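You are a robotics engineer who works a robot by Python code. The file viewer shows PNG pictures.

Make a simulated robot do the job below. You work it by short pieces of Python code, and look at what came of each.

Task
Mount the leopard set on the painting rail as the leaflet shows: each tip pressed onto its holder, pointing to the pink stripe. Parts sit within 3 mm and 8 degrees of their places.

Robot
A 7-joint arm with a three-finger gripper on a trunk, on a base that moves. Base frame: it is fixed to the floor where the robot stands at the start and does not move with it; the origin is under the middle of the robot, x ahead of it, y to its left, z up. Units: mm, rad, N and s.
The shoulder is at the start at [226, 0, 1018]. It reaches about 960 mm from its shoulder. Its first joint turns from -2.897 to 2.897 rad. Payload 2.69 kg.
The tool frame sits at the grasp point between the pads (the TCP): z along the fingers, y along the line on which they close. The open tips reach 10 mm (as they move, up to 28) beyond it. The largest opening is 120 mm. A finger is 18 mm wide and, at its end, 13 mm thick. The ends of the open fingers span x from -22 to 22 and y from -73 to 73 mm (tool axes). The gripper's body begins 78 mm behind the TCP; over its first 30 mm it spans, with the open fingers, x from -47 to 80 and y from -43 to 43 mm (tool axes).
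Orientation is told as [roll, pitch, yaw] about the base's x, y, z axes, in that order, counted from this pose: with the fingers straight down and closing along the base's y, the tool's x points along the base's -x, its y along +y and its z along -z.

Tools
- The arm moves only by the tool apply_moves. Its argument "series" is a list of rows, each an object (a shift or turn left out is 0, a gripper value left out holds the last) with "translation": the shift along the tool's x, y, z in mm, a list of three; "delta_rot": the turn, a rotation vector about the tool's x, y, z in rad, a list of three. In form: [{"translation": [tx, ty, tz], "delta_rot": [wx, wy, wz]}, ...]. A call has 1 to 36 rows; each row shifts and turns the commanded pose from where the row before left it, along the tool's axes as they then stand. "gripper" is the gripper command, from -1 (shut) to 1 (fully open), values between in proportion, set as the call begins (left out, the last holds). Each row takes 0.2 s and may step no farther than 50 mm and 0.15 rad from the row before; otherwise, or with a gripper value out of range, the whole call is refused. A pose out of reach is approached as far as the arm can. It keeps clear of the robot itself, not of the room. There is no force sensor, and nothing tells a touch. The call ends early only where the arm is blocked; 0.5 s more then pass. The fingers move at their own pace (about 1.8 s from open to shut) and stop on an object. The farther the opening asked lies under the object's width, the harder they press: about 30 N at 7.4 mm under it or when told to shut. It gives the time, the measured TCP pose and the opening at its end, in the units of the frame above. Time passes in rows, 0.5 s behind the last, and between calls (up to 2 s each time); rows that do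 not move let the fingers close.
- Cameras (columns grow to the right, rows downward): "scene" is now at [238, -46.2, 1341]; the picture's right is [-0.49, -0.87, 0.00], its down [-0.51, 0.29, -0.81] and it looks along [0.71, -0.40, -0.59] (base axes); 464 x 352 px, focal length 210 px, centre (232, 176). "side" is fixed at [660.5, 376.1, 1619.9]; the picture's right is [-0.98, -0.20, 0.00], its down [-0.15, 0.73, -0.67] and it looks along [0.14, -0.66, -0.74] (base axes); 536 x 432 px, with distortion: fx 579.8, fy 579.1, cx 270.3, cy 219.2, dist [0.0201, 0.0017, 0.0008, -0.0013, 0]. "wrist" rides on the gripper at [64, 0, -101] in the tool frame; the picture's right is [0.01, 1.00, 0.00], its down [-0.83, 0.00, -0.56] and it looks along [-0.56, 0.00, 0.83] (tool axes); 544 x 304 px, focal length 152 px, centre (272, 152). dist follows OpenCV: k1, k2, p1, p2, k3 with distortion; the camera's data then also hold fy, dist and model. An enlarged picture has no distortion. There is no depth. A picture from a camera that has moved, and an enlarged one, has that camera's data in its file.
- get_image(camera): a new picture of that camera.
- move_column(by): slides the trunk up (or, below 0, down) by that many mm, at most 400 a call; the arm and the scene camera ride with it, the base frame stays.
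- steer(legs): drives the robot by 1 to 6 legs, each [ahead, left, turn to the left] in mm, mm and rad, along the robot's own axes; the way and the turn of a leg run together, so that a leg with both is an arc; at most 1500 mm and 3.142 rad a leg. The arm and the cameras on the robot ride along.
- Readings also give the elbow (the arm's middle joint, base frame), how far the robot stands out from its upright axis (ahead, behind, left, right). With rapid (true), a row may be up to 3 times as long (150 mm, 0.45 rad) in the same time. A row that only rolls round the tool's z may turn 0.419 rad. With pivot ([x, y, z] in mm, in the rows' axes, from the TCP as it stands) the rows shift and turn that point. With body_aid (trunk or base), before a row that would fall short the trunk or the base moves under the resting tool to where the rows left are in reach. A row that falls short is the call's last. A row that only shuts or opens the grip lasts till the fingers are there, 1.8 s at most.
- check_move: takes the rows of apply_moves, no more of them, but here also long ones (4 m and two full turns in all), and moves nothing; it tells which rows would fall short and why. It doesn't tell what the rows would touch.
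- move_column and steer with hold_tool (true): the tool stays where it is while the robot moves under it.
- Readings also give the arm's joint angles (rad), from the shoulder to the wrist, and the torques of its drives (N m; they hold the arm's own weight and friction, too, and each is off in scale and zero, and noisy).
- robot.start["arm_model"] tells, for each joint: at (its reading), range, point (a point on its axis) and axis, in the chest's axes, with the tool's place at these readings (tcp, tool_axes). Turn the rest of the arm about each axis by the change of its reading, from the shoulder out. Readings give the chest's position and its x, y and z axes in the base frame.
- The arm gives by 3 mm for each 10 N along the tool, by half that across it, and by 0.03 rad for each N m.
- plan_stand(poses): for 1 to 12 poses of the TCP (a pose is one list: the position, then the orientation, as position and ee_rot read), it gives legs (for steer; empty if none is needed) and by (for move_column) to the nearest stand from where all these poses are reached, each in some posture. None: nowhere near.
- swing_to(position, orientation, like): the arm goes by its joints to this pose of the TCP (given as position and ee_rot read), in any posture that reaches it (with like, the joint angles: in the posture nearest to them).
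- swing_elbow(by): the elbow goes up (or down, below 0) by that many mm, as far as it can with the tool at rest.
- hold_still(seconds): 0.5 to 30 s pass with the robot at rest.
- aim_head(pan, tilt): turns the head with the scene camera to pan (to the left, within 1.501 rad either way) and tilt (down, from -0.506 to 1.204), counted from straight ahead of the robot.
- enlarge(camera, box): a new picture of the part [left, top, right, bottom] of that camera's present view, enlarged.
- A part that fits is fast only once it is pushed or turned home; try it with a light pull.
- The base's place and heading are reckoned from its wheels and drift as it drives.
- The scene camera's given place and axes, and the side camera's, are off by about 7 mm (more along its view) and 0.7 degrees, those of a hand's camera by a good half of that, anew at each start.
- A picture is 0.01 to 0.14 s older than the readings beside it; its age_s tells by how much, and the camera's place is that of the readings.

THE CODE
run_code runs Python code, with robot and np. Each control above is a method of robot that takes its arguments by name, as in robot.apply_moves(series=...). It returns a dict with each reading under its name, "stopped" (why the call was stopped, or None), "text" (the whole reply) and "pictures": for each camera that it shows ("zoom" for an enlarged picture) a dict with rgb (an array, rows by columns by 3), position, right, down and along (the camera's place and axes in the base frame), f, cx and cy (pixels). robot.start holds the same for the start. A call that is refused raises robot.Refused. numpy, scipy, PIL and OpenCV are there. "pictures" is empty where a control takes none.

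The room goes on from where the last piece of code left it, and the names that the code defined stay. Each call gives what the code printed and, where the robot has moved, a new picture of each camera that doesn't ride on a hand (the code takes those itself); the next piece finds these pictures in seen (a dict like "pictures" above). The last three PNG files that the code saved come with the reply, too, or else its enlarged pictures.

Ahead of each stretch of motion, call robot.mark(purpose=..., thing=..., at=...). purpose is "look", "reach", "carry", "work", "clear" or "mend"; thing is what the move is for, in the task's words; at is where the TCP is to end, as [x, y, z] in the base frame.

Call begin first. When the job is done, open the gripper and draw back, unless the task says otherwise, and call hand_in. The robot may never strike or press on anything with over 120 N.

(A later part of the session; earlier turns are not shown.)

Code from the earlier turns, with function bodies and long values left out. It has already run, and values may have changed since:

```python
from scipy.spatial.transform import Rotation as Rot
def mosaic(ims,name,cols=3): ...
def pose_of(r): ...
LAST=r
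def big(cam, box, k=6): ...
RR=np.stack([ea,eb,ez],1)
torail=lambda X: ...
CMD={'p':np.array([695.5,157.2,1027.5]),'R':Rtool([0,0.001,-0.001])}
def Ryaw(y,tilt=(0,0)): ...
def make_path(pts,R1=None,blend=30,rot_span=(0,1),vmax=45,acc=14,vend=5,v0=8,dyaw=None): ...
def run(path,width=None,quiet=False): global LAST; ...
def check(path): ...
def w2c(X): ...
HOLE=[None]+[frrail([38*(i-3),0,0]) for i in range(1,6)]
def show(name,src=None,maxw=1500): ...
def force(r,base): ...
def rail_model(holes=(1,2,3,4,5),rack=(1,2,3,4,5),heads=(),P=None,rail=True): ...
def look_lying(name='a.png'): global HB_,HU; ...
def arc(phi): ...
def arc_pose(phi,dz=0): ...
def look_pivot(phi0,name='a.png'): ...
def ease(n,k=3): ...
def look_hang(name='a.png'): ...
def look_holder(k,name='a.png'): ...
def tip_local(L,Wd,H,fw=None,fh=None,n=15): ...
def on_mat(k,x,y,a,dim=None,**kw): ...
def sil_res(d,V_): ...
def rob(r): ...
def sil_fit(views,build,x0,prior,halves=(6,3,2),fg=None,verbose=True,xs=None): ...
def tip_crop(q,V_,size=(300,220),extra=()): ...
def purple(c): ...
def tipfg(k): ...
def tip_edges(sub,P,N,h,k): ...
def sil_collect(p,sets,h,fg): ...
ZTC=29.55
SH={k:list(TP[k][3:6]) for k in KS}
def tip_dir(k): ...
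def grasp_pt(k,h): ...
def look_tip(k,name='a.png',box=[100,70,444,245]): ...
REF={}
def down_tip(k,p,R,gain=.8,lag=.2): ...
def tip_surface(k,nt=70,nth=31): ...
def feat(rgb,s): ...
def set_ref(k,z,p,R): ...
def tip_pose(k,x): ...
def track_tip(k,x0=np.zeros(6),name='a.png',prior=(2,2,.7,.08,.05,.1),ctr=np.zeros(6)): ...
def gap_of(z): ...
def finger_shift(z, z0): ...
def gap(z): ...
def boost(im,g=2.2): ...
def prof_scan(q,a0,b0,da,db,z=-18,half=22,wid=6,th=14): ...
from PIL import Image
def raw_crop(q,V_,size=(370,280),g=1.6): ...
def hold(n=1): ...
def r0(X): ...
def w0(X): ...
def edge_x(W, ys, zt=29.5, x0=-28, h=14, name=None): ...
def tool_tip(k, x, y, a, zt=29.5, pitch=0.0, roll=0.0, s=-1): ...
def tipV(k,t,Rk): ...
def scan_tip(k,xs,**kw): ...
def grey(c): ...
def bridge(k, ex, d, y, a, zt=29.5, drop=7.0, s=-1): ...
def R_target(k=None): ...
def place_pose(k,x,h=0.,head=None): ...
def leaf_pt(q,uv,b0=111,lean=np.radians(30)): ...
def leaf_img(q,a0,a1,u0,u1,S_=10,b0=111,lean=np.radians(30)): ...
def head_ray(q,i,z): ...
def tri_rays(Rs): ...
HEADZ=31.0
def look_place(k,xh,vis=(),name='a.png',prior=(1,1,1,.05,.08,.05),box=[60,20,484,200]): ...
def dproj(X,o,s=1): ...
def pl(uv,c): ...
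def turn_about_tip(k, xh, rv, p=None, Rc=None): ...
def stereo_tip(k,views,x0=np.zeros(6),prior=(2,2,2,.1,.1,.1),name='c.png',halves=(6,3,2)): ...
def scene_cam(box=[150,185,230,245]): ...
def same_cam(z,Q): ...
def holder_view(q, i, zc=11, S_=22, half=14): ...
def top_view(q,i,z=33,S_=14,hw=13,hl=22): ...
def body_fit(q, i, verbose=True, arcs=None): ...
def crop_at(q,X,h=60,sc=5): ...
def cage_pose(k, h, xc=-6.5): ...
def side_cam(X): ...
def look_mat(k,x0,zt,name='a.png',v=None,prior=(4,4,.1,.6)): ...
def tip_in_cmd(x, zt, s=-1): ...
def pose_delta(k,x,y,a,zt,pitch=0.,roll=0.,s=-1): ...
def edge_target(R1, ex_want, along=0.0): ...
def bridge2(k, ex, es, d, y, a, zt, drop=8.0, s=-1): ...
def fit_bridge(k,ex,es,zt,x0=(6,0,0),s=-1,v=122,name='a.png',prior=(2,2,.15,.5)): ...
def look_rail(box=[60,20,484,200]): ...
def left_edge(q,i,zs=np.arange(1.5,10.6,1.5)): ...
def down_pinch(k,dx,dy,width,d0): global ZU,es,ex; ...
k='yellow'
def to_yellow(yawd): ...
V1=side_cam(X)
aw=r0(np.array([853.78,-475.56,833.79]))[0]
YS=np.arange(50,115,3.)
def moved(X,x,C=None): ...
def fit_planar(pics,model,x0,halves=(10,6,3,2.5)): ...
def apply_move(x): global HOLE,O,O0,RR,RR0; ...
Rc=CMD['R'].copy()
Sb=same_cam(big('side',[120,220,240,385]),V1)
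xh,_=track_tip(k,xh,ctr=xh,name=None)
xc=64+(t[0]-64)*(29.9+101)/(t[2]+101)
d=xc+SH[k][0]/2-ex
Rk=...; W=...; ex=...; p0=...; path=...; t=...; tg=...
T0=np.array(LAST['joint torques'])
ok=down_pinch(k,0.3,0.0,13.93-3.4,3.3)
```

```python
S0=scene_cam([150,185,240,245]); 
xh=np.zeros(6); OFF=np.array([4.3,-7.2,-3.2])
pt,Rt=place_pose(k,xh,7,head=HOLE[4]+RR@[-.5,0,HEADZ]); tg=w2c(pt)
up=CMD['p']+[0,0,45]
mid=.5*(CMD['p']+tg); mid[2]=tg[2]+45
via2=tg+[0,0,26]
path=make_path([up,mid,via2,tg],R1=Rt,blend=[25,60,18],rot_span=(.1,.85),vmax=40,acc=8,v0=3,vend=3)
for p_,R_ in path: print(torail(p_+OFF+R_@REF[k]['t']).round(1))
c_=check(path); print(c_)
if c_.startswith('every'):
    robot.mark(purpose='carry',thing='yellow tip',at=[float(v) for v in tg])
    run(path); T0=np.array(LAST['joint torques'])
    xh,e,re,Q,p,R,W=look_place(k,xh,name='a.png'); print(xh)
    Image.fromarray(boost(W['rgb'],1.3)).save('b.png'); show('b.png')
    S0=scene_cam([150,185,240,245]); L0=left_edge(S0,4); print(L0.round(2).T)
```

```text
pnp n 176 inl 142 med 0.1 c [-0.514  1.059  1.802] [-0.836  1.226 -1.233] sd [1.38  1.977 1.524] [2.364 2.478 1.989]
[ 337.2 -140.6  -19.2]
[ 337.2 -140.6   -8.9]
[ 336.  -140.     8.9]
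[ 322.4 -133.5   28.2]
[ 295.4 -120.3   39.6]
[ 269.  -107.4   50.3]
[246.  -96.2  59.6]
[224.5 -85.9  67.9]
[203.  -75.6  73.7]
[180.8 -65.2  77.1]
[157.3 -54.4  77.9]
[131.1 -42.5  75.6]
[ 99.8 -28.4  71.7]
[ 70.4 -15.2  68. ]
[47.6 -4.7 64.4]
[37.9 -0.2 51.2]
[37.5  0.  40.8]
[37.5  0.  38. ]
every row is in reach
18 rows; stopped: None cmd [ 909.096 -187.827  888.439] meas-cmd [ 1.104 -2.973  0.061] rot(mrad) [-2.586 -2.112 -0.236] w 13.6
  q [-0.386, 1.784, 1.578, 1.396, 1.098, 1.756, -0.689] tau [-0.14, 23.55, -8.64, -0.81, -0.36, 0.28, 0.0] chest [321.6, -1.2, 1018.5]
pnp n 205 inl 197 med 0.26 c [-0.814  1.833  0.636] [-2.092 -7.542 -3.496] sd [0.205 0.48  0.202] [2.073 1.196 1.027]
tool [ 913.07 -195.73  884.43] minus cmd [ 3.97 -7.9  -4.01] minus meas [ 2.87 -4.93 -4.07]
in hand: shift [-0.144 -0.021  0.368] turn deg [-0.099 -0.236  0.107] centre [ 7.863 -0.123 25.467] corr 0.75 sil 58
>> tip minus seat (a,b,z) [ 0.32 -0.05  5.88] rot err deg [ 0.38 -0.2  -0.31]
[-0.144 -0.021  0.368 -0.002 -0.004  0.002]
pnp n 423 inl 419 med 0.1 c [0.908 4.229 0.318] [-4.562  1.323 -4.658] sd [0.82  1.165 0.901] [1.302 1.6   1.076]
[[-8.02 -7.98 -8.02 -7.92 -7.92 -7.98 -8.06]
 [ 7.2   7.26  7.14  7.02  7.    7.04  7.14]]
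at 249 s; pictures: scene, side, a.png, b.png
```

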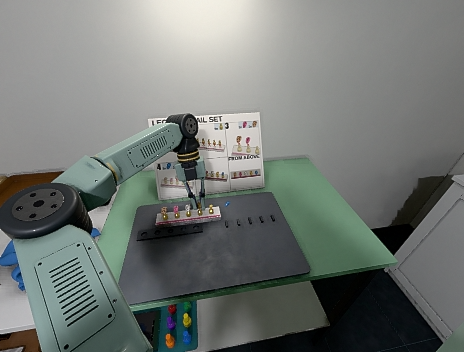

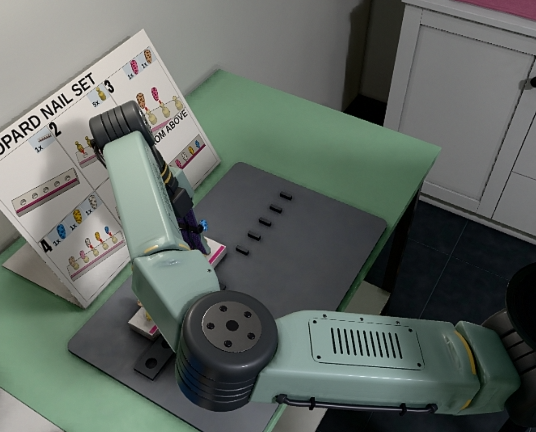

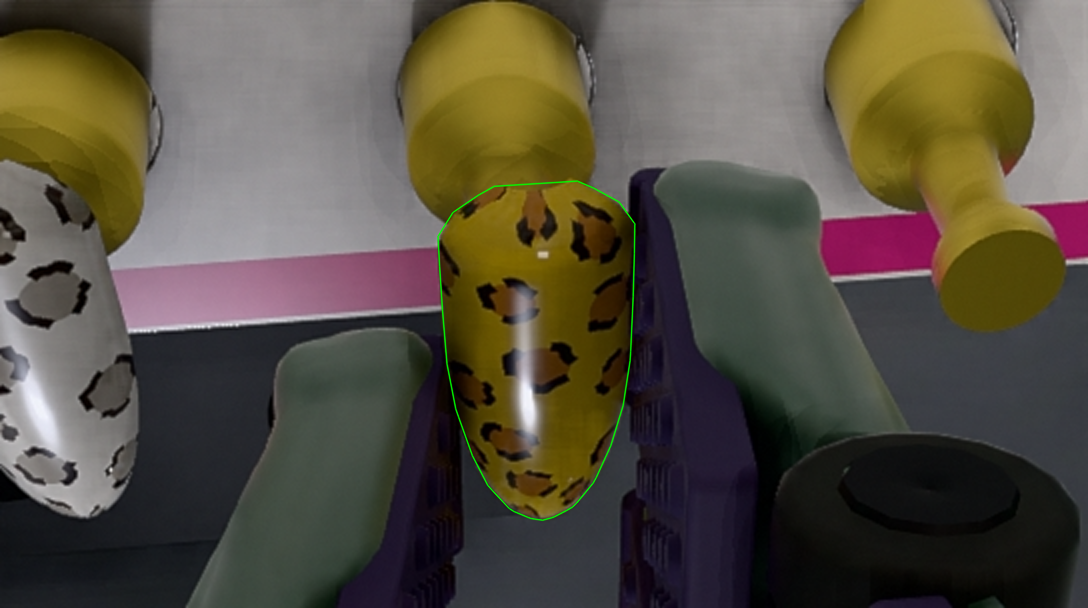

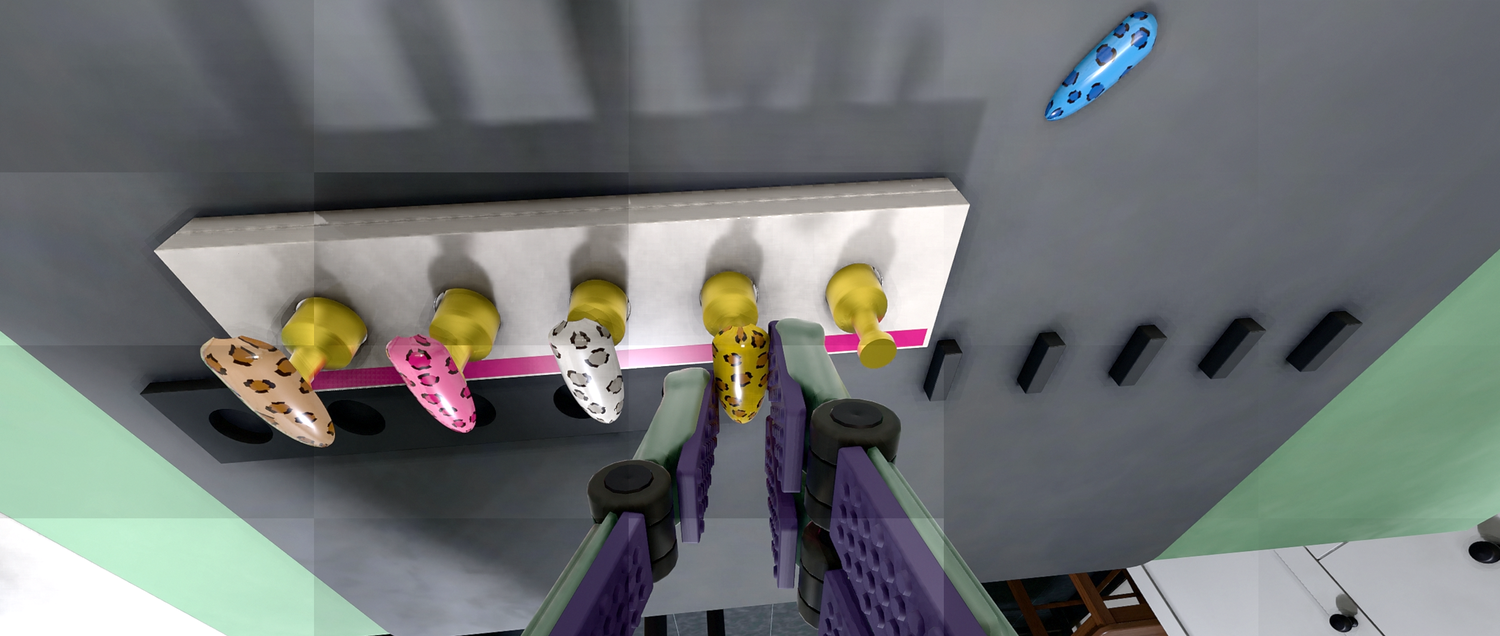

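```python
tg=CMD['p']+RR@np.array([-.7,0,-4.5])
robot.mark(purpose='carry',thing='yellow tip',at=[float(v) for v in tg])
run(make_path([tg],vmax=3,acc=1,v0=1.6,vend=1.2),width=8.0); T0=np.array(LAST['joint torques'])
xh,e,re,Q,p,R,W=look_place(k,xh,name='a.png'); print(xh)
```

```text
3 rows; stopped: None cmd [ 909.324 -187.165  883.939] meas-cmd [ 0.676 -0.635 -0.039] rot(mrad) [ 0.101 -3.151 -0.078] w 13.6
  q [-0.391, 1.778, 1.58, 1.403, 1.101, 1.751, -0.689] tau [-0.15, 23.45, -8.4, -1.2, -0.43, 0.33, 0.06] chest [321.6, -1.2, 1018.5]
pnp n 215 inl 208 med 0.3 c [-1.113  0.494  1.542] [-3.873 -8.091 -4.578] sd [0.198 0.453 0.192] [1.981 1.194 0.971]
tool [ 912.64 -194.11  880.64] minus cmd [ 3.32 -6.95 -3.3 ] minus meas [ 2.64 -6.31 -3.26]
in hand: shift [-0.223  0.01   0.44 ] turn deg [-0.034 -0.389 -0.02 ] centre [ 7.784 -0.093 25.539] corr 0.74 sil 48
>> tip minus seat (a,b,z) [-1.07 -1.05  2.05] rot err deg [ 0.29 -0.02 -0.28]
[-0.223  0.01   0.44  -0.001 -0.007 -0.   ]
at 250 s; pictures: scene, side, a.png
```

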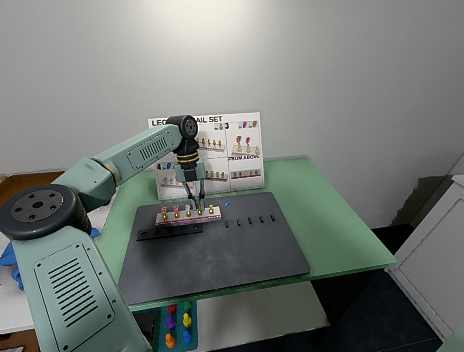

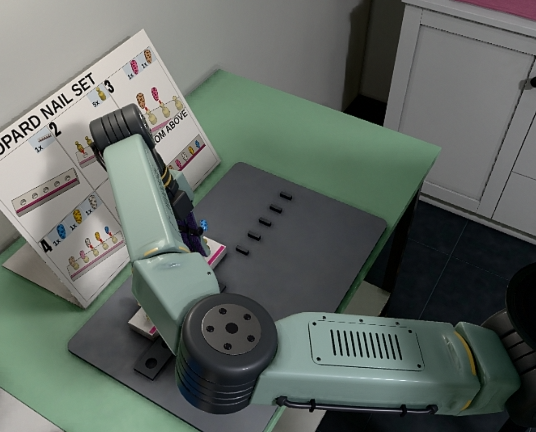

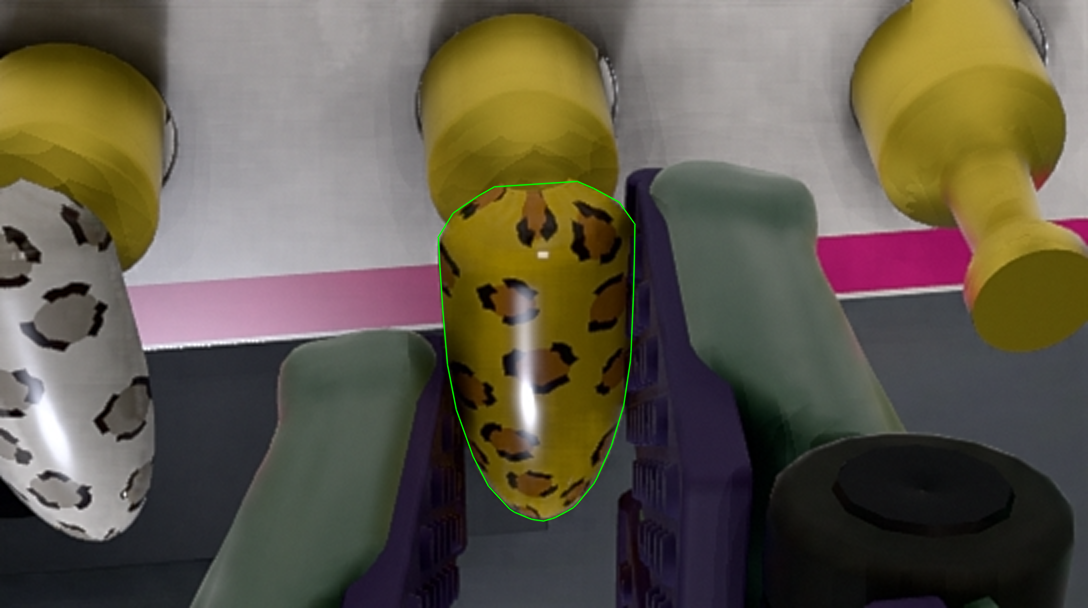

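```python
p0=CMD['p'].copy(); Rc=CMD['R'].copy()
m1=p0+RR@np.array([0.15,0.4,-1.3]); tg=m1+[0,0,-8.6]
robot.mark(purpose='work',thing='yellow tip',at=[float(v) for v in tg])
path=[(m1,Rc)]+[(m1+[0,0,-dz],Rc) for dz in (1.3,2.7,4.2,5.7,7.2,8.6,8.6)]
run(path); print('F',force(LAST,T0).round(1))
xh,e,re,Q,p,R,W=look_place(k,xh,name='a.png'); print(xh)
S1=scene_cam([150,185,240,245]); mosaic([crop_at(S1,HOLE[4]+[0,0,20])],'b.png',1); print(left_edge(S1,4).round(2).T)
```

```text
8 rows; stopped: None cmd [ 909.653 -187.437  874.039] meas-cmd [ 1.347 -1.963  6.661] rot(mrad) [-4.401 -6.768 -3.24 ] w 13.1
  q [-0.387, 1.772, 1.585, 1.398, 1.108, 1.745, -0.684] tau [-0.22, 18.33, -4.81, 0.24, 0.34, -0.33, -0.02] chest [322.3, -0.1, 1019.4]
F [ -0.1  -0.6 -12.1]
pnp n 204 inl 195 med 0.28 c [-0.628  0.988  0.886] [-0.804 -5.393 -2.725] sd [0.199 0.455 0.197] [1.988 1.212 1.023]
tool [ 913.87 -195.14  877.1 ] minus cmd [ 4.22 -7.7   3.06] minus meas [ 2.87 -5.74 -3.6 ]
in hand: shift [-0.31   0.083  0.029] turn deg [ 0.355 -1.899 -0.914] centre [ 7.697 -0.019 25.128] corr 0.76 sil 53
>> tip minus seat (a,b,z) [-0.45  0.5  -1.07] rot err deg [-1.21  0.56  0.23]
[-0.31   0.083  0.029  0.006 -0.033 -0.016]
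pnp n 422 inl 421 med 0.09 c [0.884 4.055 0.36 ] [-4.316  1.302 -4.507] sd [0.82  1.171 0.906] [1.307 1.601 1.08 ]
[[-7.86 -7.86 -7.88 -7.92 -7.96 -7.96 -7.94]
 [ 7.18  7.22  7.18  5.86  4.06  3.58  3.58]]
at 251 s; pictures: scene, side, a.png, b.png
```

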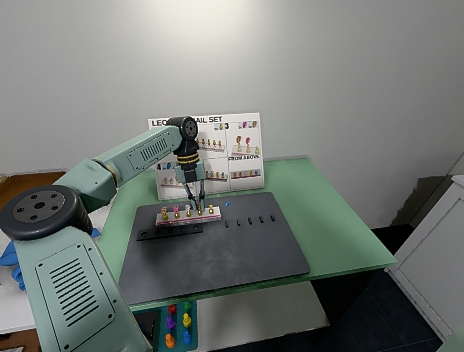

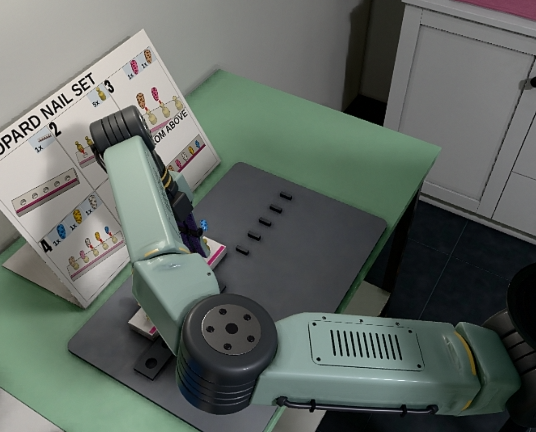

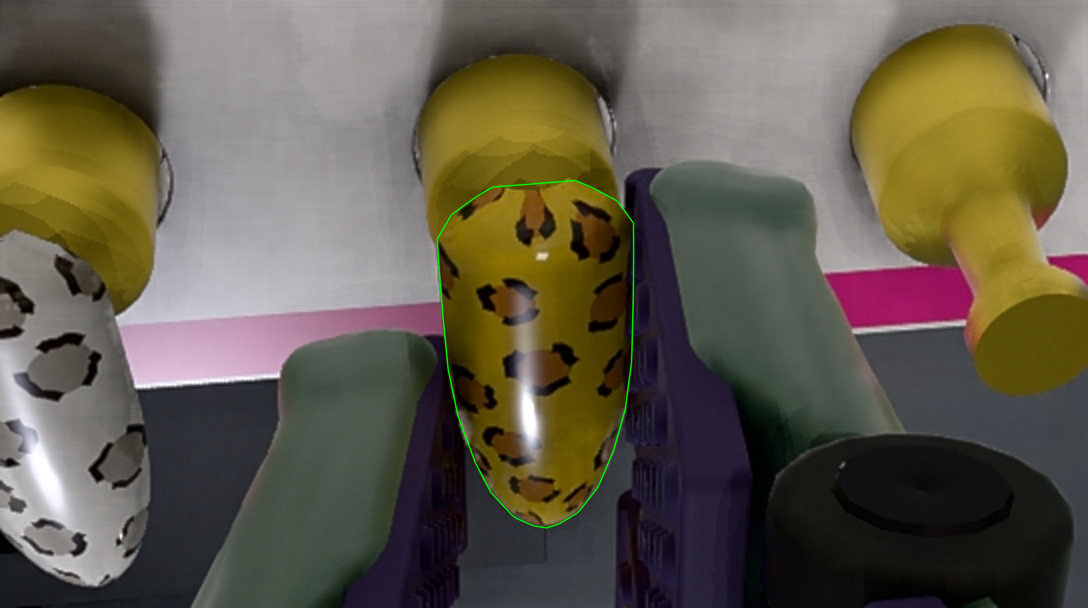

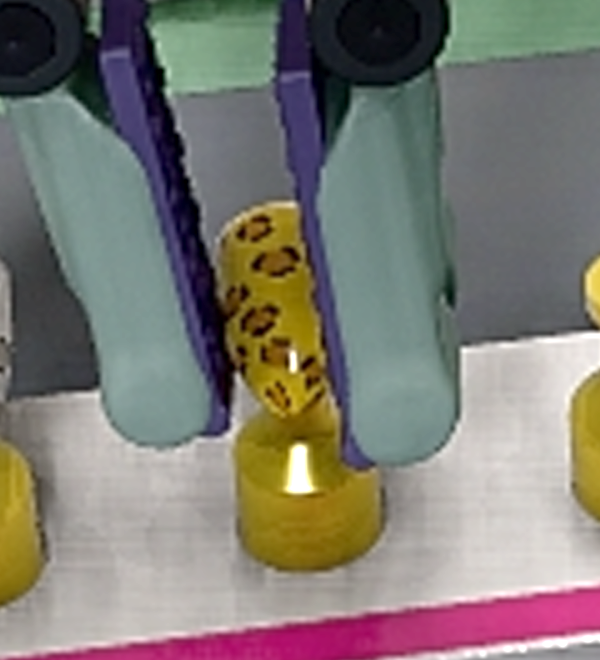

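```python
p0=CMD['p'].copy(); Rc=CMD['R'].copy()
robot.mark(purpose='clear',thing='yellow tip',at=[float(v) for v in p0+[0,0,3.9]])
run([(p0+RR@[.1*dz,0,dz],Rc) for dz in (1.1,2.2,3.2)],quiet=True); print('F',force(LAST,T0).round(1))
xh,e,re,Q,p,R,W=look_place(k,xh,name=None)
run([(CMD['p']+[0,0,.7],Rc)]*2,width=19.4); print('F',force(LAST,T0).round(1))
xh=scan_tip(k,[xh+np.r_[dx,dy,dz,0,0,0] for dx in (0,-1) for dy in (-1.5,0,1.5) for dz in (0,-2)],prior=(2,2,2,.05,.08,.05))[0]
xh,e,re,Q,p,R,W=look_place(k,xh,name='a.png'); print(xh)
S1=scene_cam([150,185,240,245]); mosaic([crop_at(S1,HOLE[4]+[0,0,20])],'b.png',1); L1=left_edge(S1,4); print(L1.round(2).T)
```

```text
3 rows; stopped: None cmd [ 909.549 -187.74   877.239] meas-cmd [ 1.551 -1.76   3.561] rot(mrad) [-2.415 -4.322 -1.518] w 13.1
F [-0.2 -0.  -5. ]
pnp n 207 inl 194 med 0.29 c [-0.82   1.084  1.129] [-2.546 -7.394 -3.781] sd [0.199 0.475 0.208] [2.089 1.234 1.05 ]
tool [ 913.96 -195.19  877.22] minus cmd [ 4.41 -7.45 -0.02] minus meas [ 2.86 -5.69 -3.58]
in hand: shift [-0.258  0.092 -0.115] turn deg [ 0.456 -1.914 -1.016] centre [ 7.749 -0.011 24.984] corr 0.76 sil 53
>> tip minus seat (a,b,z) [-0.43  0.69 -0.82] rot err deg [-1.26  0.69  0.34]
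2 rows; stopped: None cmd [ 909.549 -187.74   877.939] meas-cmd [ 0.551 -2.56   0.561] rot(mrad) [-0.246  1.272 -1.516] w 19.2
  q [-0.386, 1.772, 1.587, 1.396, 1.107, 1.747, -0.688] tau [-0.24, 24.14, -8.67, -0.95, -0.44, 0.38, 0.01] chest [322.5, -0.4, 1018.8]
F [0.  0.2 0.9]
in hand: shift [-1.052 -0.738 -2.64 ] turn deg [-0.849 -0.119 -0.49 ] centre [ 6.955 -0.84  22.459] corr 0.77 sil 95
pnp n 201 inl 181 med 0.29 c [-0.085  0.839  1.678] [-0.353 -7.802 -4.376] sd [0.209 0.457 0.198] [1.987 1.245 1.066]
tool [ 913.74 -196.01  875.49] minus cmd [ 4.19 -8.27 -2.45] minus meas [ 3.64 -5.71 -3.01]
in hand: shift [-1.035 -0.74  -2.67 ] turn deg [-0.83  -0.092 -0.487] centre [ 6.972 -0.842 22.429] corr 0.77 sil 96
>> tip minus seat (a,b,z) [-0.76  0.55  0.01] rot err deg [ 0.19 -0.57  0.35]
[-1.035 -0.74  -2.67  -0.014 -0.002 -0.009]
pnp n 419 inl 416 med 0.09 c [1.055 4.305 0.286] [-4.517  1.515 -4.798] sd [0.834 1.175 0.914] [1.32  1.627 1.08 ]
[[-8.06 -7.94 -7.98 -7.92 -7.92 -7.92 -8.  ]
 [ 7.12  7.2   7.24  7.1   7.06  7.1   7.22]]
at 253 s; pictures: scene, side, a.png, b.png
```

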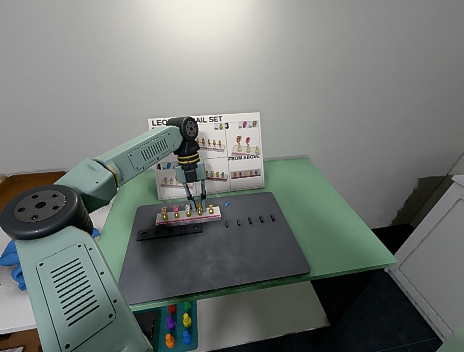

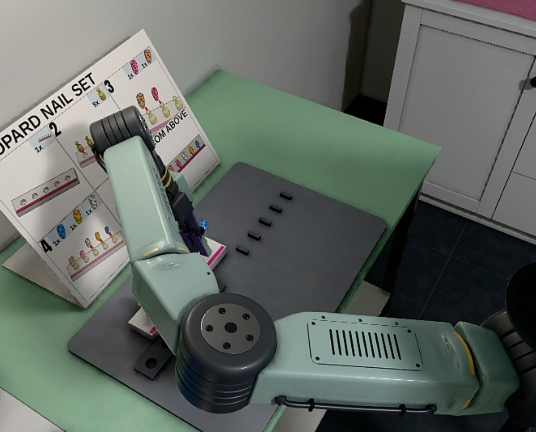

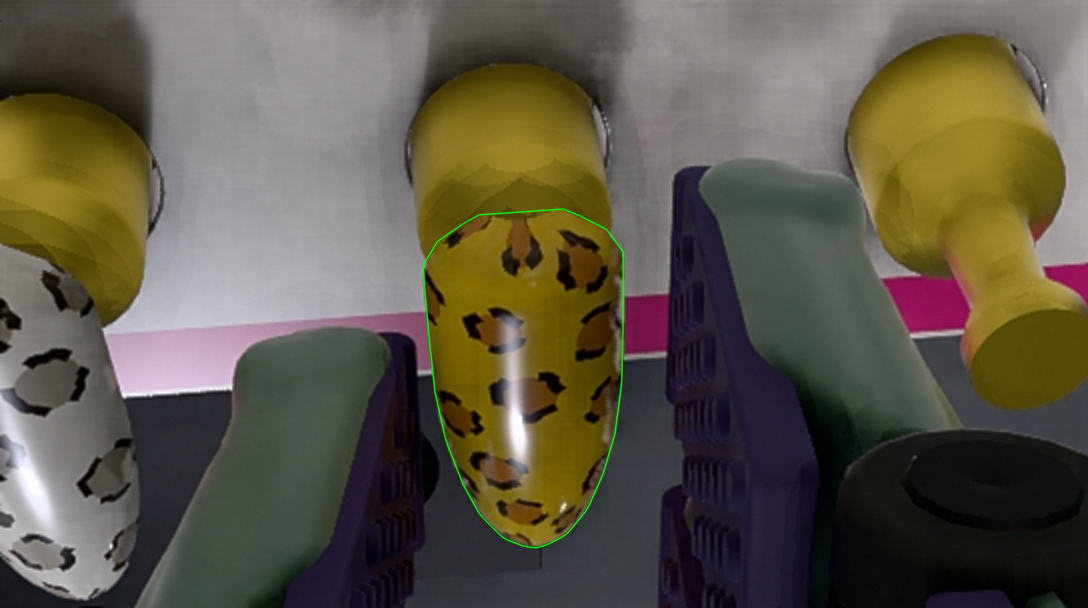

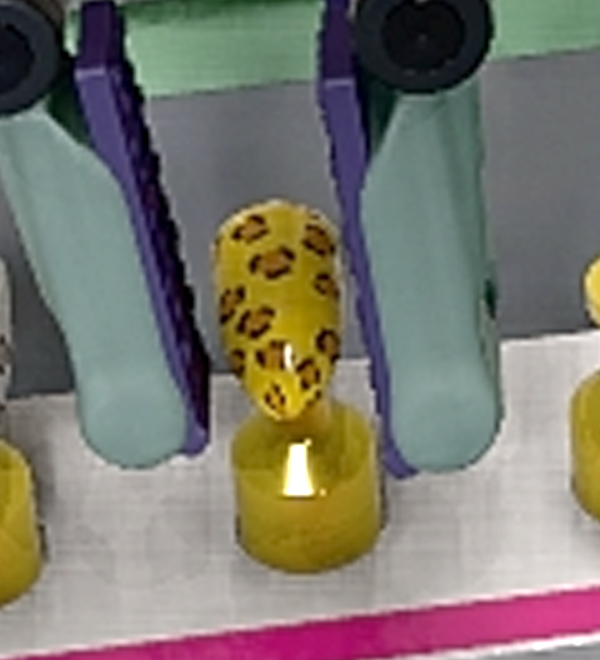

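```python
p0=CMD['p'].copy(); e0=e.copy(); re0=re.copy()
tg=p0+RR@[3.6,0,0]
robot.mark(purpose='work',thing='yellow tip',at=[float(v) for v in tg])
run(make_path([tg],vmax=1.4,acc=.5,v0=1.3,vend=.6),quiet=True)
xh=scan_tip(k,[xh+np.r_[0,dy,0,0,0,0] for dy in (-1.5,-2.2,-3)],prior=(2,2,1,.05,.08,.05))[0]
xh,e,re,Q,p,R,W=look_place(k,xh,name='a.png'); print(xh,e-e0,np.degrees(re-re0))
S1=scene_cam([150,185,240,245]); mosaic([crop_at(S1,HOLE[4]+[0,0,20])],'b.png',1); L2=left_edge(S1,4); print(L2.round(2).T,(L2-L1).round(2).T)
```

```text
4 rows; stopped: None cmd [ 908.376 -191.143  877.939] meas-cmd [-0.576 -1.957  0.461] rot(mrad) [-0.246  1.272 -1.516] w 19.2
in hand: shift [-0.949 -2.687 -3.346] turn deg [ 0.827 -0.421 -0.968] centre [ 7.058 -2.789 21.753] corr 0.76 sil 79
pnp n 203 inl 181 med 0.35 c [0.427 0.866 1.103] [-0.672 -8.024 -3.866] sd [0.211 0.477 0.225] [2.128 1.302 1.105]
tool [ 911.96 -198.85  874.78] minus cmd [ 3.58 -7.71 -3.16] minus meas [ 4.16 -5.75 -3.62]
in hand: shift [-0.921 -2.678 -3.406] turn deg [ 0.761 -0.403 -0.934] centre [ 7.086 -2.78  21.693] corr 0.77 sil 78
>> tip minus seat (a,b,z) [ 0.52  0.14 -0.23] rot err deg [-0.08  1.07  0.33]
[-0.921 -2.678 -3.406  0.013 -0.007 -0.016] [ 1.28  -0.415 -0.234] [-0.276  1.641 -0.021]
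pnp n 417 inl 414 med 0.1 c [1.111 4.548 0.433] [-4.815  1.623 -4.931] sd [0.829 1.177 0.909] [1.321 1.615 1.081]
[[-7.8  -7.64 -7.56 -7.46 -7.38 -7.32 -7.26]
 [ 7.48  7.52  7.52  7.5   7.56  7.64  7.78]] [[0.26 0.3  0.42 0.46 0.54 0.6  0.74]
 [0.36 0.32 0.28 0.4  0.5  0.54 0.56]]
at 254 s; pictures: scene, side, a.png, b.png
```

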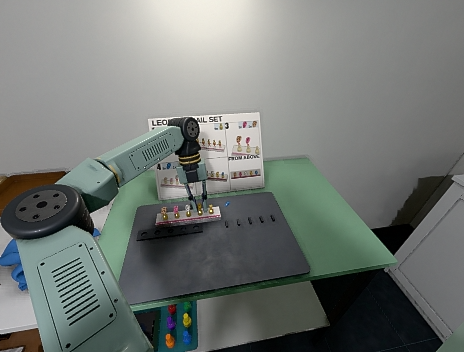

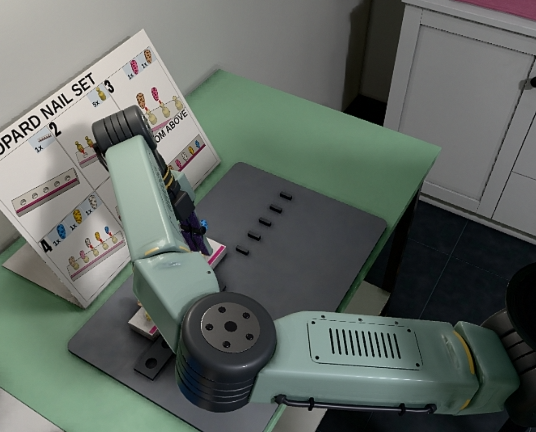

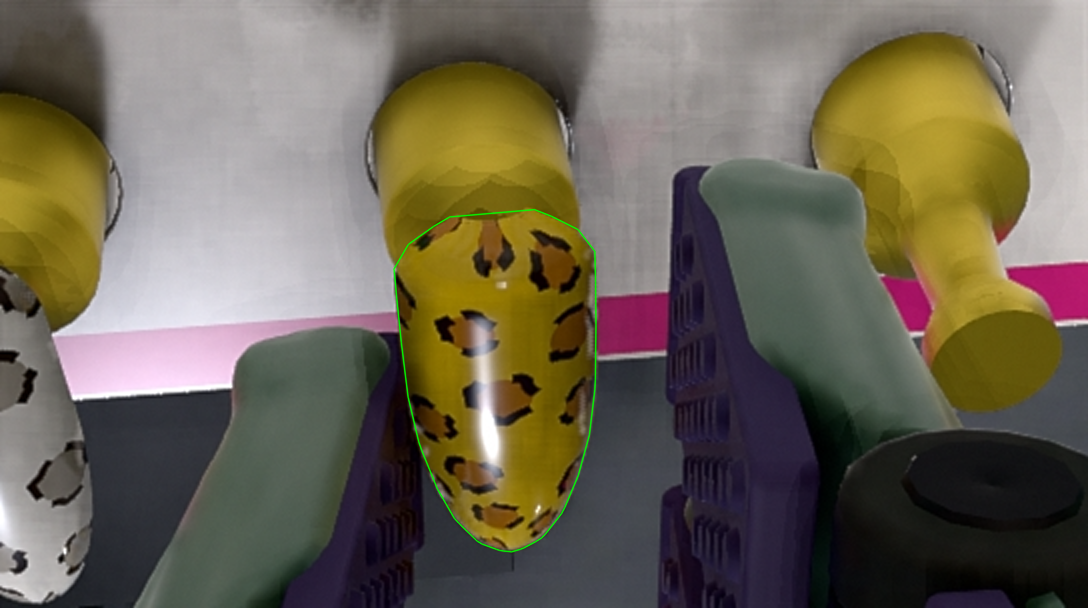

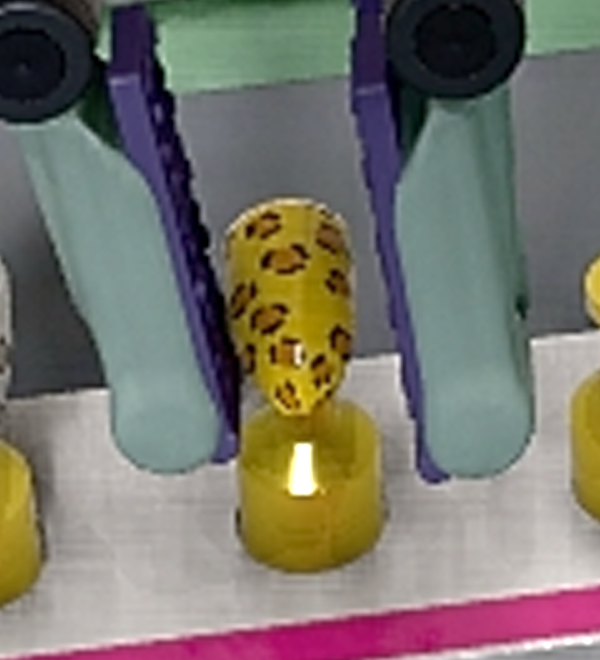

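```python
k='blue'; OFF=np.array([4.6,-8.3,-3.4])
P_,yaw=cage_pose(k,8,-7.0); tg=w2c(P_); print(torail(P_),np.degrees(yaw))
Rc=CMD['R'].copy()
pre=[(CMD['p']+RR@[-1.3,0,0],Rc),(CMD['p']+RR@[-2.7,0,0]-Rc[:,2]*.5,Rc)]
up=pre[-1][0]-Rc[:,2]*40; via=tg.copy(); via[2]=up[2]-8
sv=dict(CMD); CMD['p']=pre[-1][0]
path=pre+make_path([up,via,tg],R1=Ryaw(yaw),blend=[16,45],rot_span=(.17,.85),vmax=36,acc=7,v0=3,vend=3); CMD.update(sv)
for p_,R_ in path: print(torail(p_+OFF+R_@[0,0,28]).round(1), np.degrees(np.arctan2(-R_[1,0],-R_[0,0])).round(1)%360, torail(p_+OFF+R_@[90,-20,-95]).round(0))
print(check(path))
```

```text
[143.022  53.693  19.55 ] 118.03305809936444
[40.6 -7.5 26.8] 158.9 [ 12. 114. 117.]
[39.2 -7.3 27.3] 158.9 [ 10. 114. 117.]
[38.9 -6.5 30. ] 158.9 [ 10. 115. 120.]
[37.9 -3.7 39.3] 158.9 [  9. 118. 129.]
[36.7  1.1 54.9] 158.9 [  8. 122. 145.]
[51.2 10.8 64. ] 155.4 [ 29. 131. 157.]
[69.9 19.2 62.3] 149.3 [ 61. 137. 161.]
[87.9 27.5 60.7] 142.4 [ 93. 140. 165.]
[105.   35.5  59.1] 135.4 [123. 141. 170.]
[122.4  43.7  53.7] 128.4 [153. 140. 170.]
[136.1  50.2  40.7] 122.3 [177. 137. 161.]
[142.5  53.5  20.6] 118.0 [189. 133. 144.]
[143.   53.7   4.1] 118.0 [190. 133. 127.]
[143.   53.7  -5.5] 118.0 [190. 133. 117.]
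[143.   53.7  -8.5] 118.0 [190. 133. 115.]
every row is in reach
at 254 s; pictures: scene, side
```

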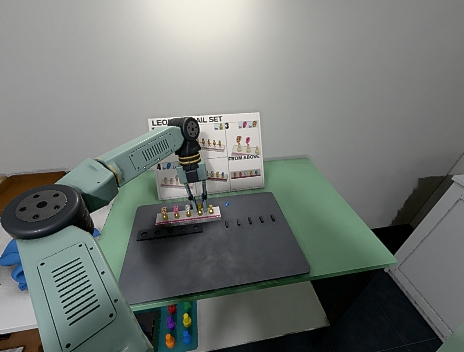

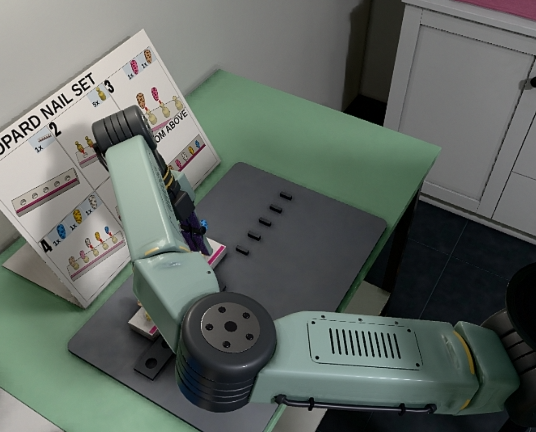

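```python
robot.mark(purpose='reach',thing='blue tip',at=[float(v) for v in tg])
run(path)
ZU=132
xm,z=look_mat(k,(-7,0,0),ZTC+8,name='a.png',v=132); print(xm)
Sb=same_cam(big('side',[120,220,240,385]),V1)
try:
    S1=scene_cam([150,185,240,245]); V2=side_cam(HOLE[4]+[0,0,20]); xw=stereo_tip('yellow',[V2,S1]); print(left_edge(S1,4).mean(1).round(2))
except Exception as ex_: print('err',ex_)
```

```text
15 rows; stopped: None cmd [ 924.797 -306.724  843.989] meas-cmd [ 3.403 -1.976  2.211] rot(mrad) [ 0.582 -5.354 -1.06 ] w 19.2
  q [-0.164, 1.742, 1.607, 1.408, 1.4, 1.56, -0.162] tau [-0.19, 24.53, -8.92, -0.48, -0.04, -0.06, -0.07] chest [322.4, -0.3, 1018.9]
sil n [122] med [0.25] x [-6.001  1.167 -0.004 37.984] sd [0.124 0.02  0.003 0.248]
[-6.001  1.167 -0.004 37.984]
pnp n 438 inl 434 med 0.09 c [1.067 3.96  0.285] [-3.983  1.456 -4.619] sd [0.796 1.163 0.872] [1.286 1.545 1.085]
pnp n 37 inl 32 med 0.1 c [-0.166  0.877  0.197] [ 0.954 -0.69   0.521] sd [1.53  1.608 1.7  ] [1.637 1.82  1.914]
sil n [34] med [0.27] x [-1.176  0.043  0.619  0.022  0.017  0.008] sd [0.123 1.425 1.405 0.03  0.08  0.019]
>> yellow off seat [-1.18  0.04  0.62] deg [1.29 0.95 0.45]
[-0.46 -0.43 -0.47 -0.46 -0.44 -0.42 -0.43]
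at 257 s; pictures: scene, side, a.png, c.png
```

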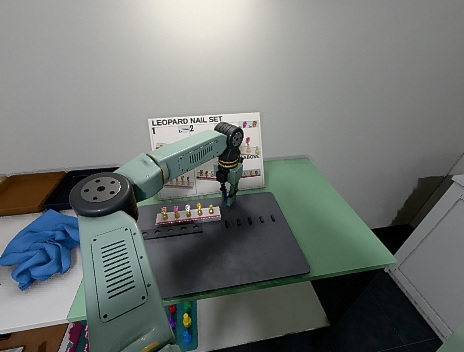

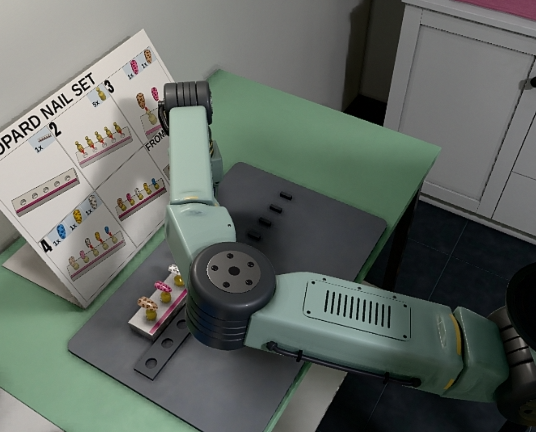

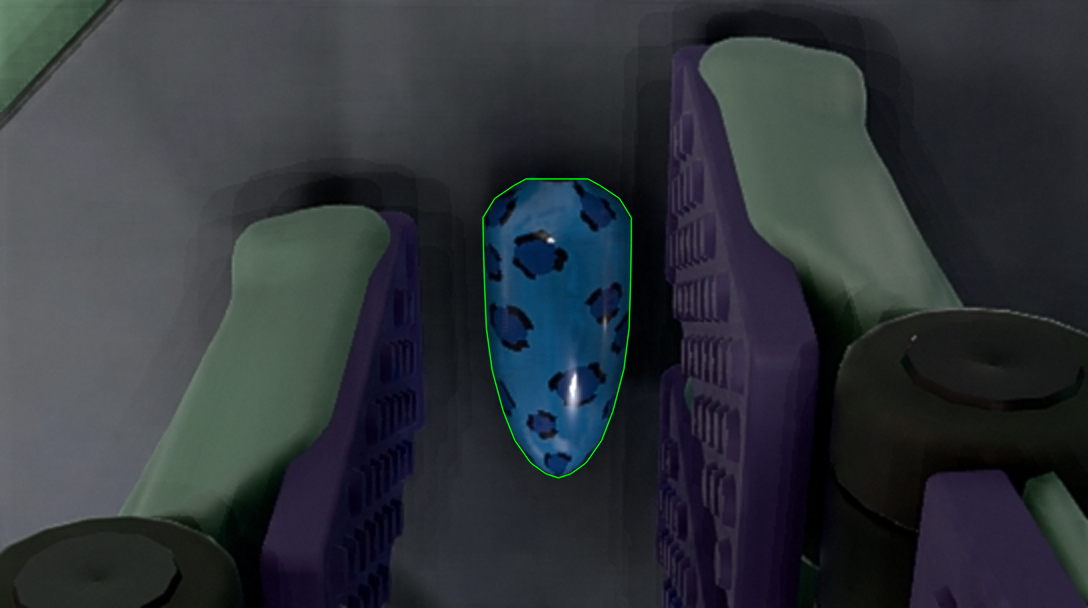

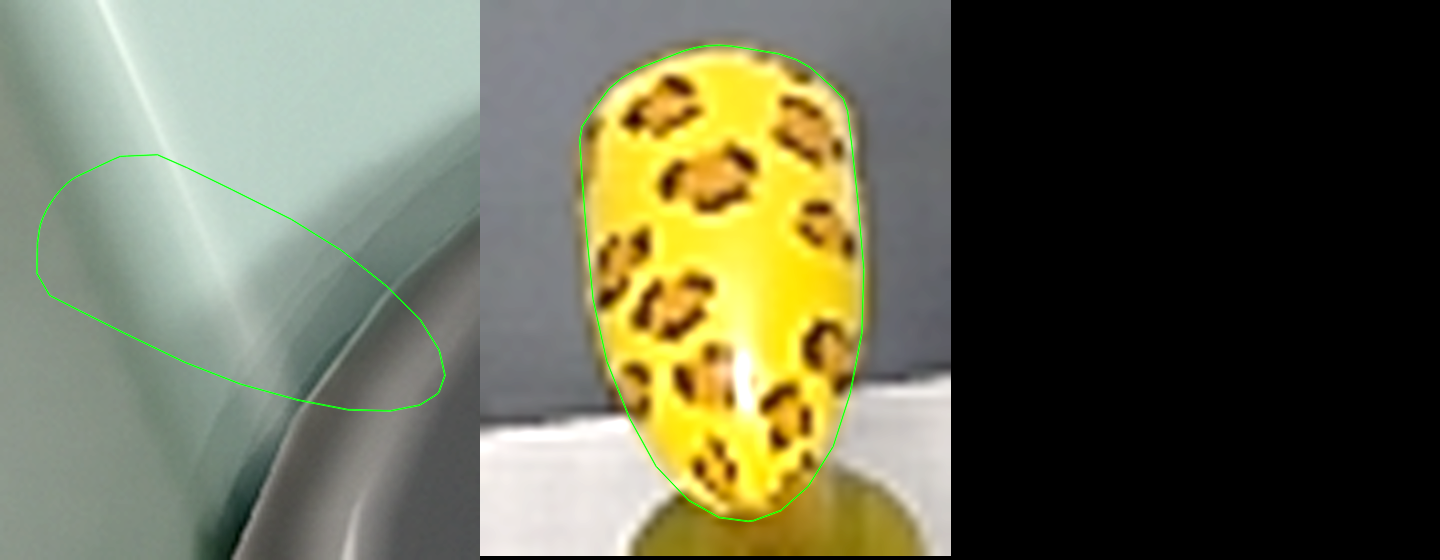

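```python
tg=CMD['p']+CMD['R']@[0.0,0.6,9.7]
robot.mark(purpose='reach',thing='blue tip',at=[float(v) for v in tg])
T0=np.array(LAST['joint torques']); pb=pose_of(LAST)[0]
run(make_path([tg],vmax=3.5,acc=1.2,v0=2,vend=1)); print(pose_of(LAST)[0]-pb, force(LAST,T0).round(1))
xm,z=look_mat(k,(xm[0],xm[1]-.5,xm[2]),ZTC,name='a.png',v=132); print(xm)
t,Rk=tool_tip(k,*xm); REF[k]=dict(z=z,t=t,R=Rk); ZU=132
```

```text
5 rows; stopped: None cmd [ 924.267 -307.005  834.289] meas-cmd [ 0.633 -1.095  2.111] rot(mrad) [ 0.587 -5.353  0.94 ] w 18.8
  q [-0.166, 1.73, 1.62, 1.419, 1.408, 1.546, -0.171] tau [0.42, 23.39, -8.29, 0.29, -0.27, -0.18, -0.07] chest [322.3, -0.3, 1019.0]
[-3.3  0.6 -9.8] [-0.8 -0.7 -2.3]
sil n [83] med [0.28] x [-5.668 -0.77  -0.003 28.706] sd [0.148 0.026 0.003 0.264]
[-5.668 -0.77  -0.003 28.706]
at 258 s; pictures: scene, side, a.png
```

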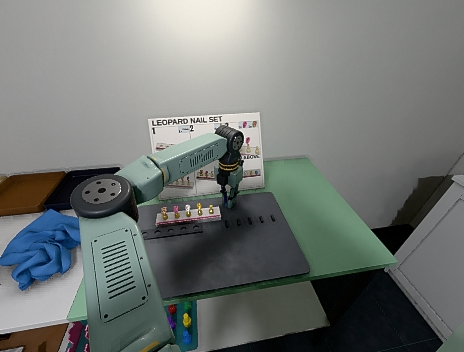

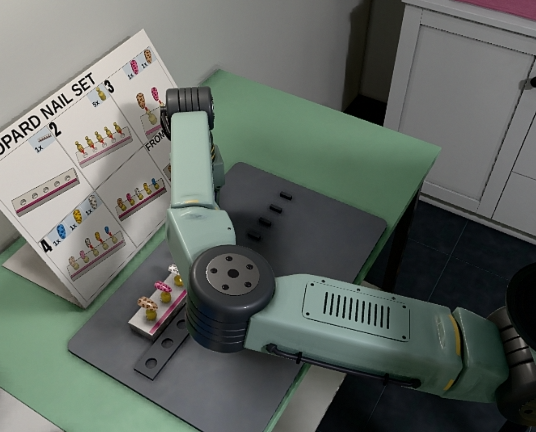

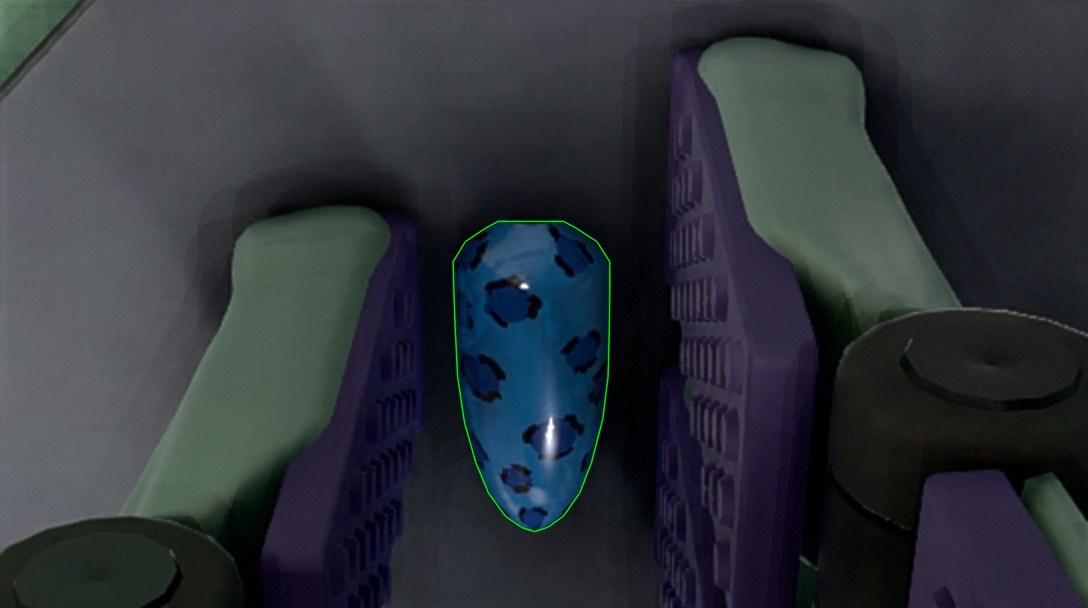

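```python
run(hold(1),width=7.0); print(force(LAST,T0).round(1))
xh=scan_tip(k,[pose_delta(k,xm[0],y,a,xm[3]) for y in (-.7,0,.7) for a in (0,)],prior=(2,2,.7,.08,.05,.15))[0]
t,Rk=tip_pose(k,xh); print(t,Rot.from_matrix(Rk@np.diag([-1,1,-1.]).T).as_euler('xyz',degrees=True))
```

```text
1 rows; stopped: None cmd [ 924.267 -307.005  834.289] meas-cmd [ 0.533 -2.695  3.511] rot(mrad) [-0.295 -5.823  0.942] w 7.2
  q [-0.166, 1.731, 1.616, 1.421, 1.408, 1.548, -0.173] tau [-0.34, 21.26, -6.86, -0.33, 0.0, -0.16, -0.01] chest [322.0, -0.2, 1019.0]
[ 0.3 -0.3 -6.3]
in hand: shift [0.243 0.314 0.664] turn deg [ 0.275 -0.228  0.171] centre [-5.425 -0.456 29.369] corr 0.69 sil 20
[-5.425 -0.456 29.369] [ 0.275 -0.227  0.019]
at 260 s; pictures: scene, side, a.png
```

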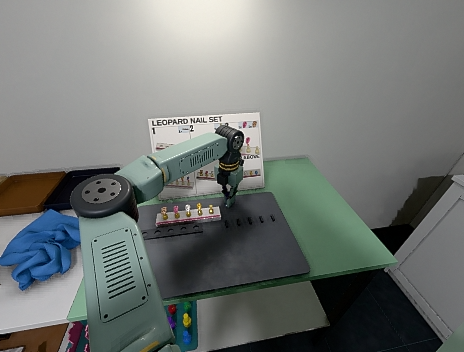

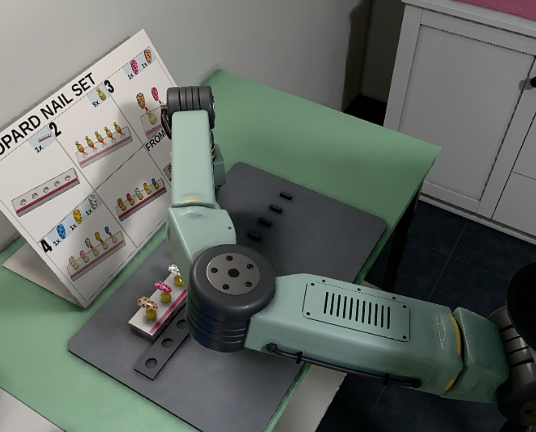

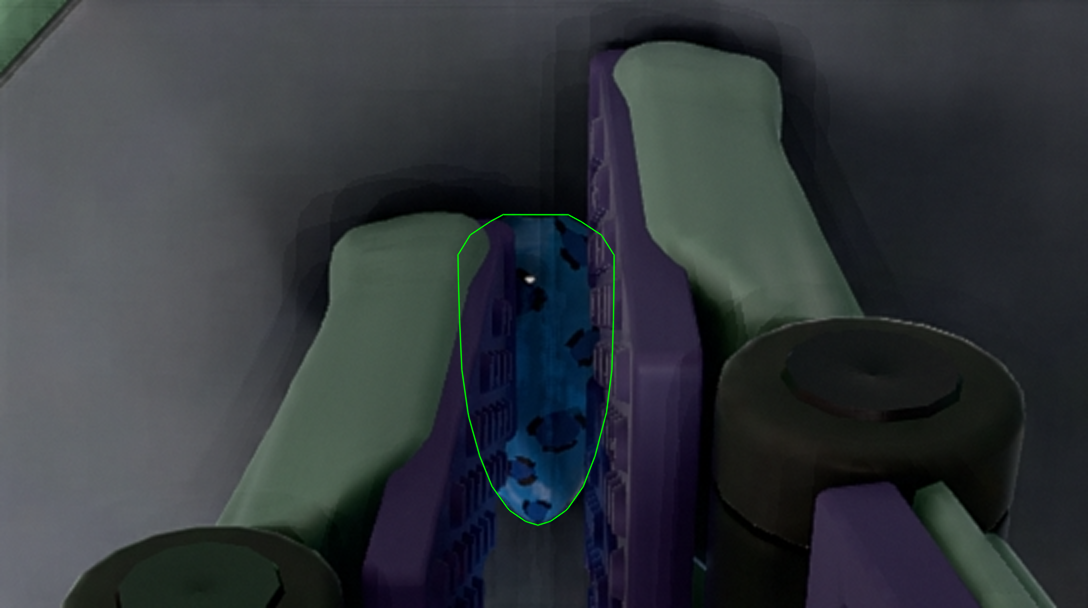

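```python
cur=r0(CMD['p']); print(cur,aw)
tgE=w0([aw-5.4,38.5,cur[2]+1.0]); print(r0(tgE),tgE)
full=make_path([tgE],R1=Ryaw(np.radians(230.9)),vmax=14,acc=3.5,v0=2.5,vend=2,rot_span=(.02,.85),dyaw=np.radians(230.9)-yaw)
full=[(np.r_[p_[:2],tgE[2]],R_) for p_,R_ in full]
vm=max(np.linalg.norm(Rot.from_matrix(b_[1]@a_[1].T).as_rotvec()) for a_,b_ in zip(full[:-1],full[1:])); print(len(full),vm,check(full))
f1=.17; P1_=CMD['p']+(tgE-CMD['p'])*f1; P1_[2]=tgE[2]; y1=yaw+np.radians(13)
path=make_path([P1_],R1=Ryaw(y1),vmax=9,acc=3,v0=2.5,vend=3); path=[(np.r_[p_[:2],tgE[2]],R_) for p_,R_ in path]
robot.mark(purpose='work',thing='blue tip',at=[float(v) for v in tgE])
Sb0=same_cam(big('side',[120,280,240,385]),V1); mod=rail_model(holes=(),rack=(1,2,3,4,5),heads=()); xs0=fit_planar([Sb0],mod,np.zeros(3),halves=(5,3,2.5))
run(path); print(force(LAST,T0).round(1))
xh=scan_tip(k,[xh+np.r_[dx,0,0,0,0,0] for dx in (-2,0,2)],prior=(2,2,.7,.08,.05,.15))[0]
t,Rk=tip_pose(k,xh); print(t,Rot.from_matrix(Rk@np.diag([-1,1,-1.]).T).as_euler('xyz',degrees=True))
Sb=same_cam(big('side',[120,280,240,385]),V1); fit_planar([Sb],mod,np.zeros(3))
```

```text
[137.197  46.975  13.25 ] 325.88508229993937
[320.485  38.5    14.25 ] [ 856.314 -477.442  835.289]
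21 0.13504065257161624 every row is in reach
n 273 med 0.26 shift (a,b) [-0.15  0.24] turn deg 0.17
6 rows; stopped: None cmd [ 912.715 -335.98   835.289] meas-cmd [ 0.785 -2.12   2.811] rot(mrad) [ 6.859 -3.311  0.031] w 7.5
  q [-0.094, 1.742, 1.634, 1.384, 1.396, 1.548, -0.431] tau [0.03, 21.27, -7.94, 0.34, -0.42, -0.82, 0.04] chest [322.1, -0.2, 1018.9]
[-0.3 -2.3 -5.5]
in hand: shift [-2.007 -4.058  1.225] turn deg [2.168 0.459 5.622] centre [-7.674 -4.828 29.931] corr 0.77 sil 41
[-7.674 -4.828 29.931] [2.186 0.357 5.478]
n 296 med 0.36 shift (a,b) [-0.08  0.2 ] turn deg 0.16
at 261 s; pictures: scene, side, a.png
```

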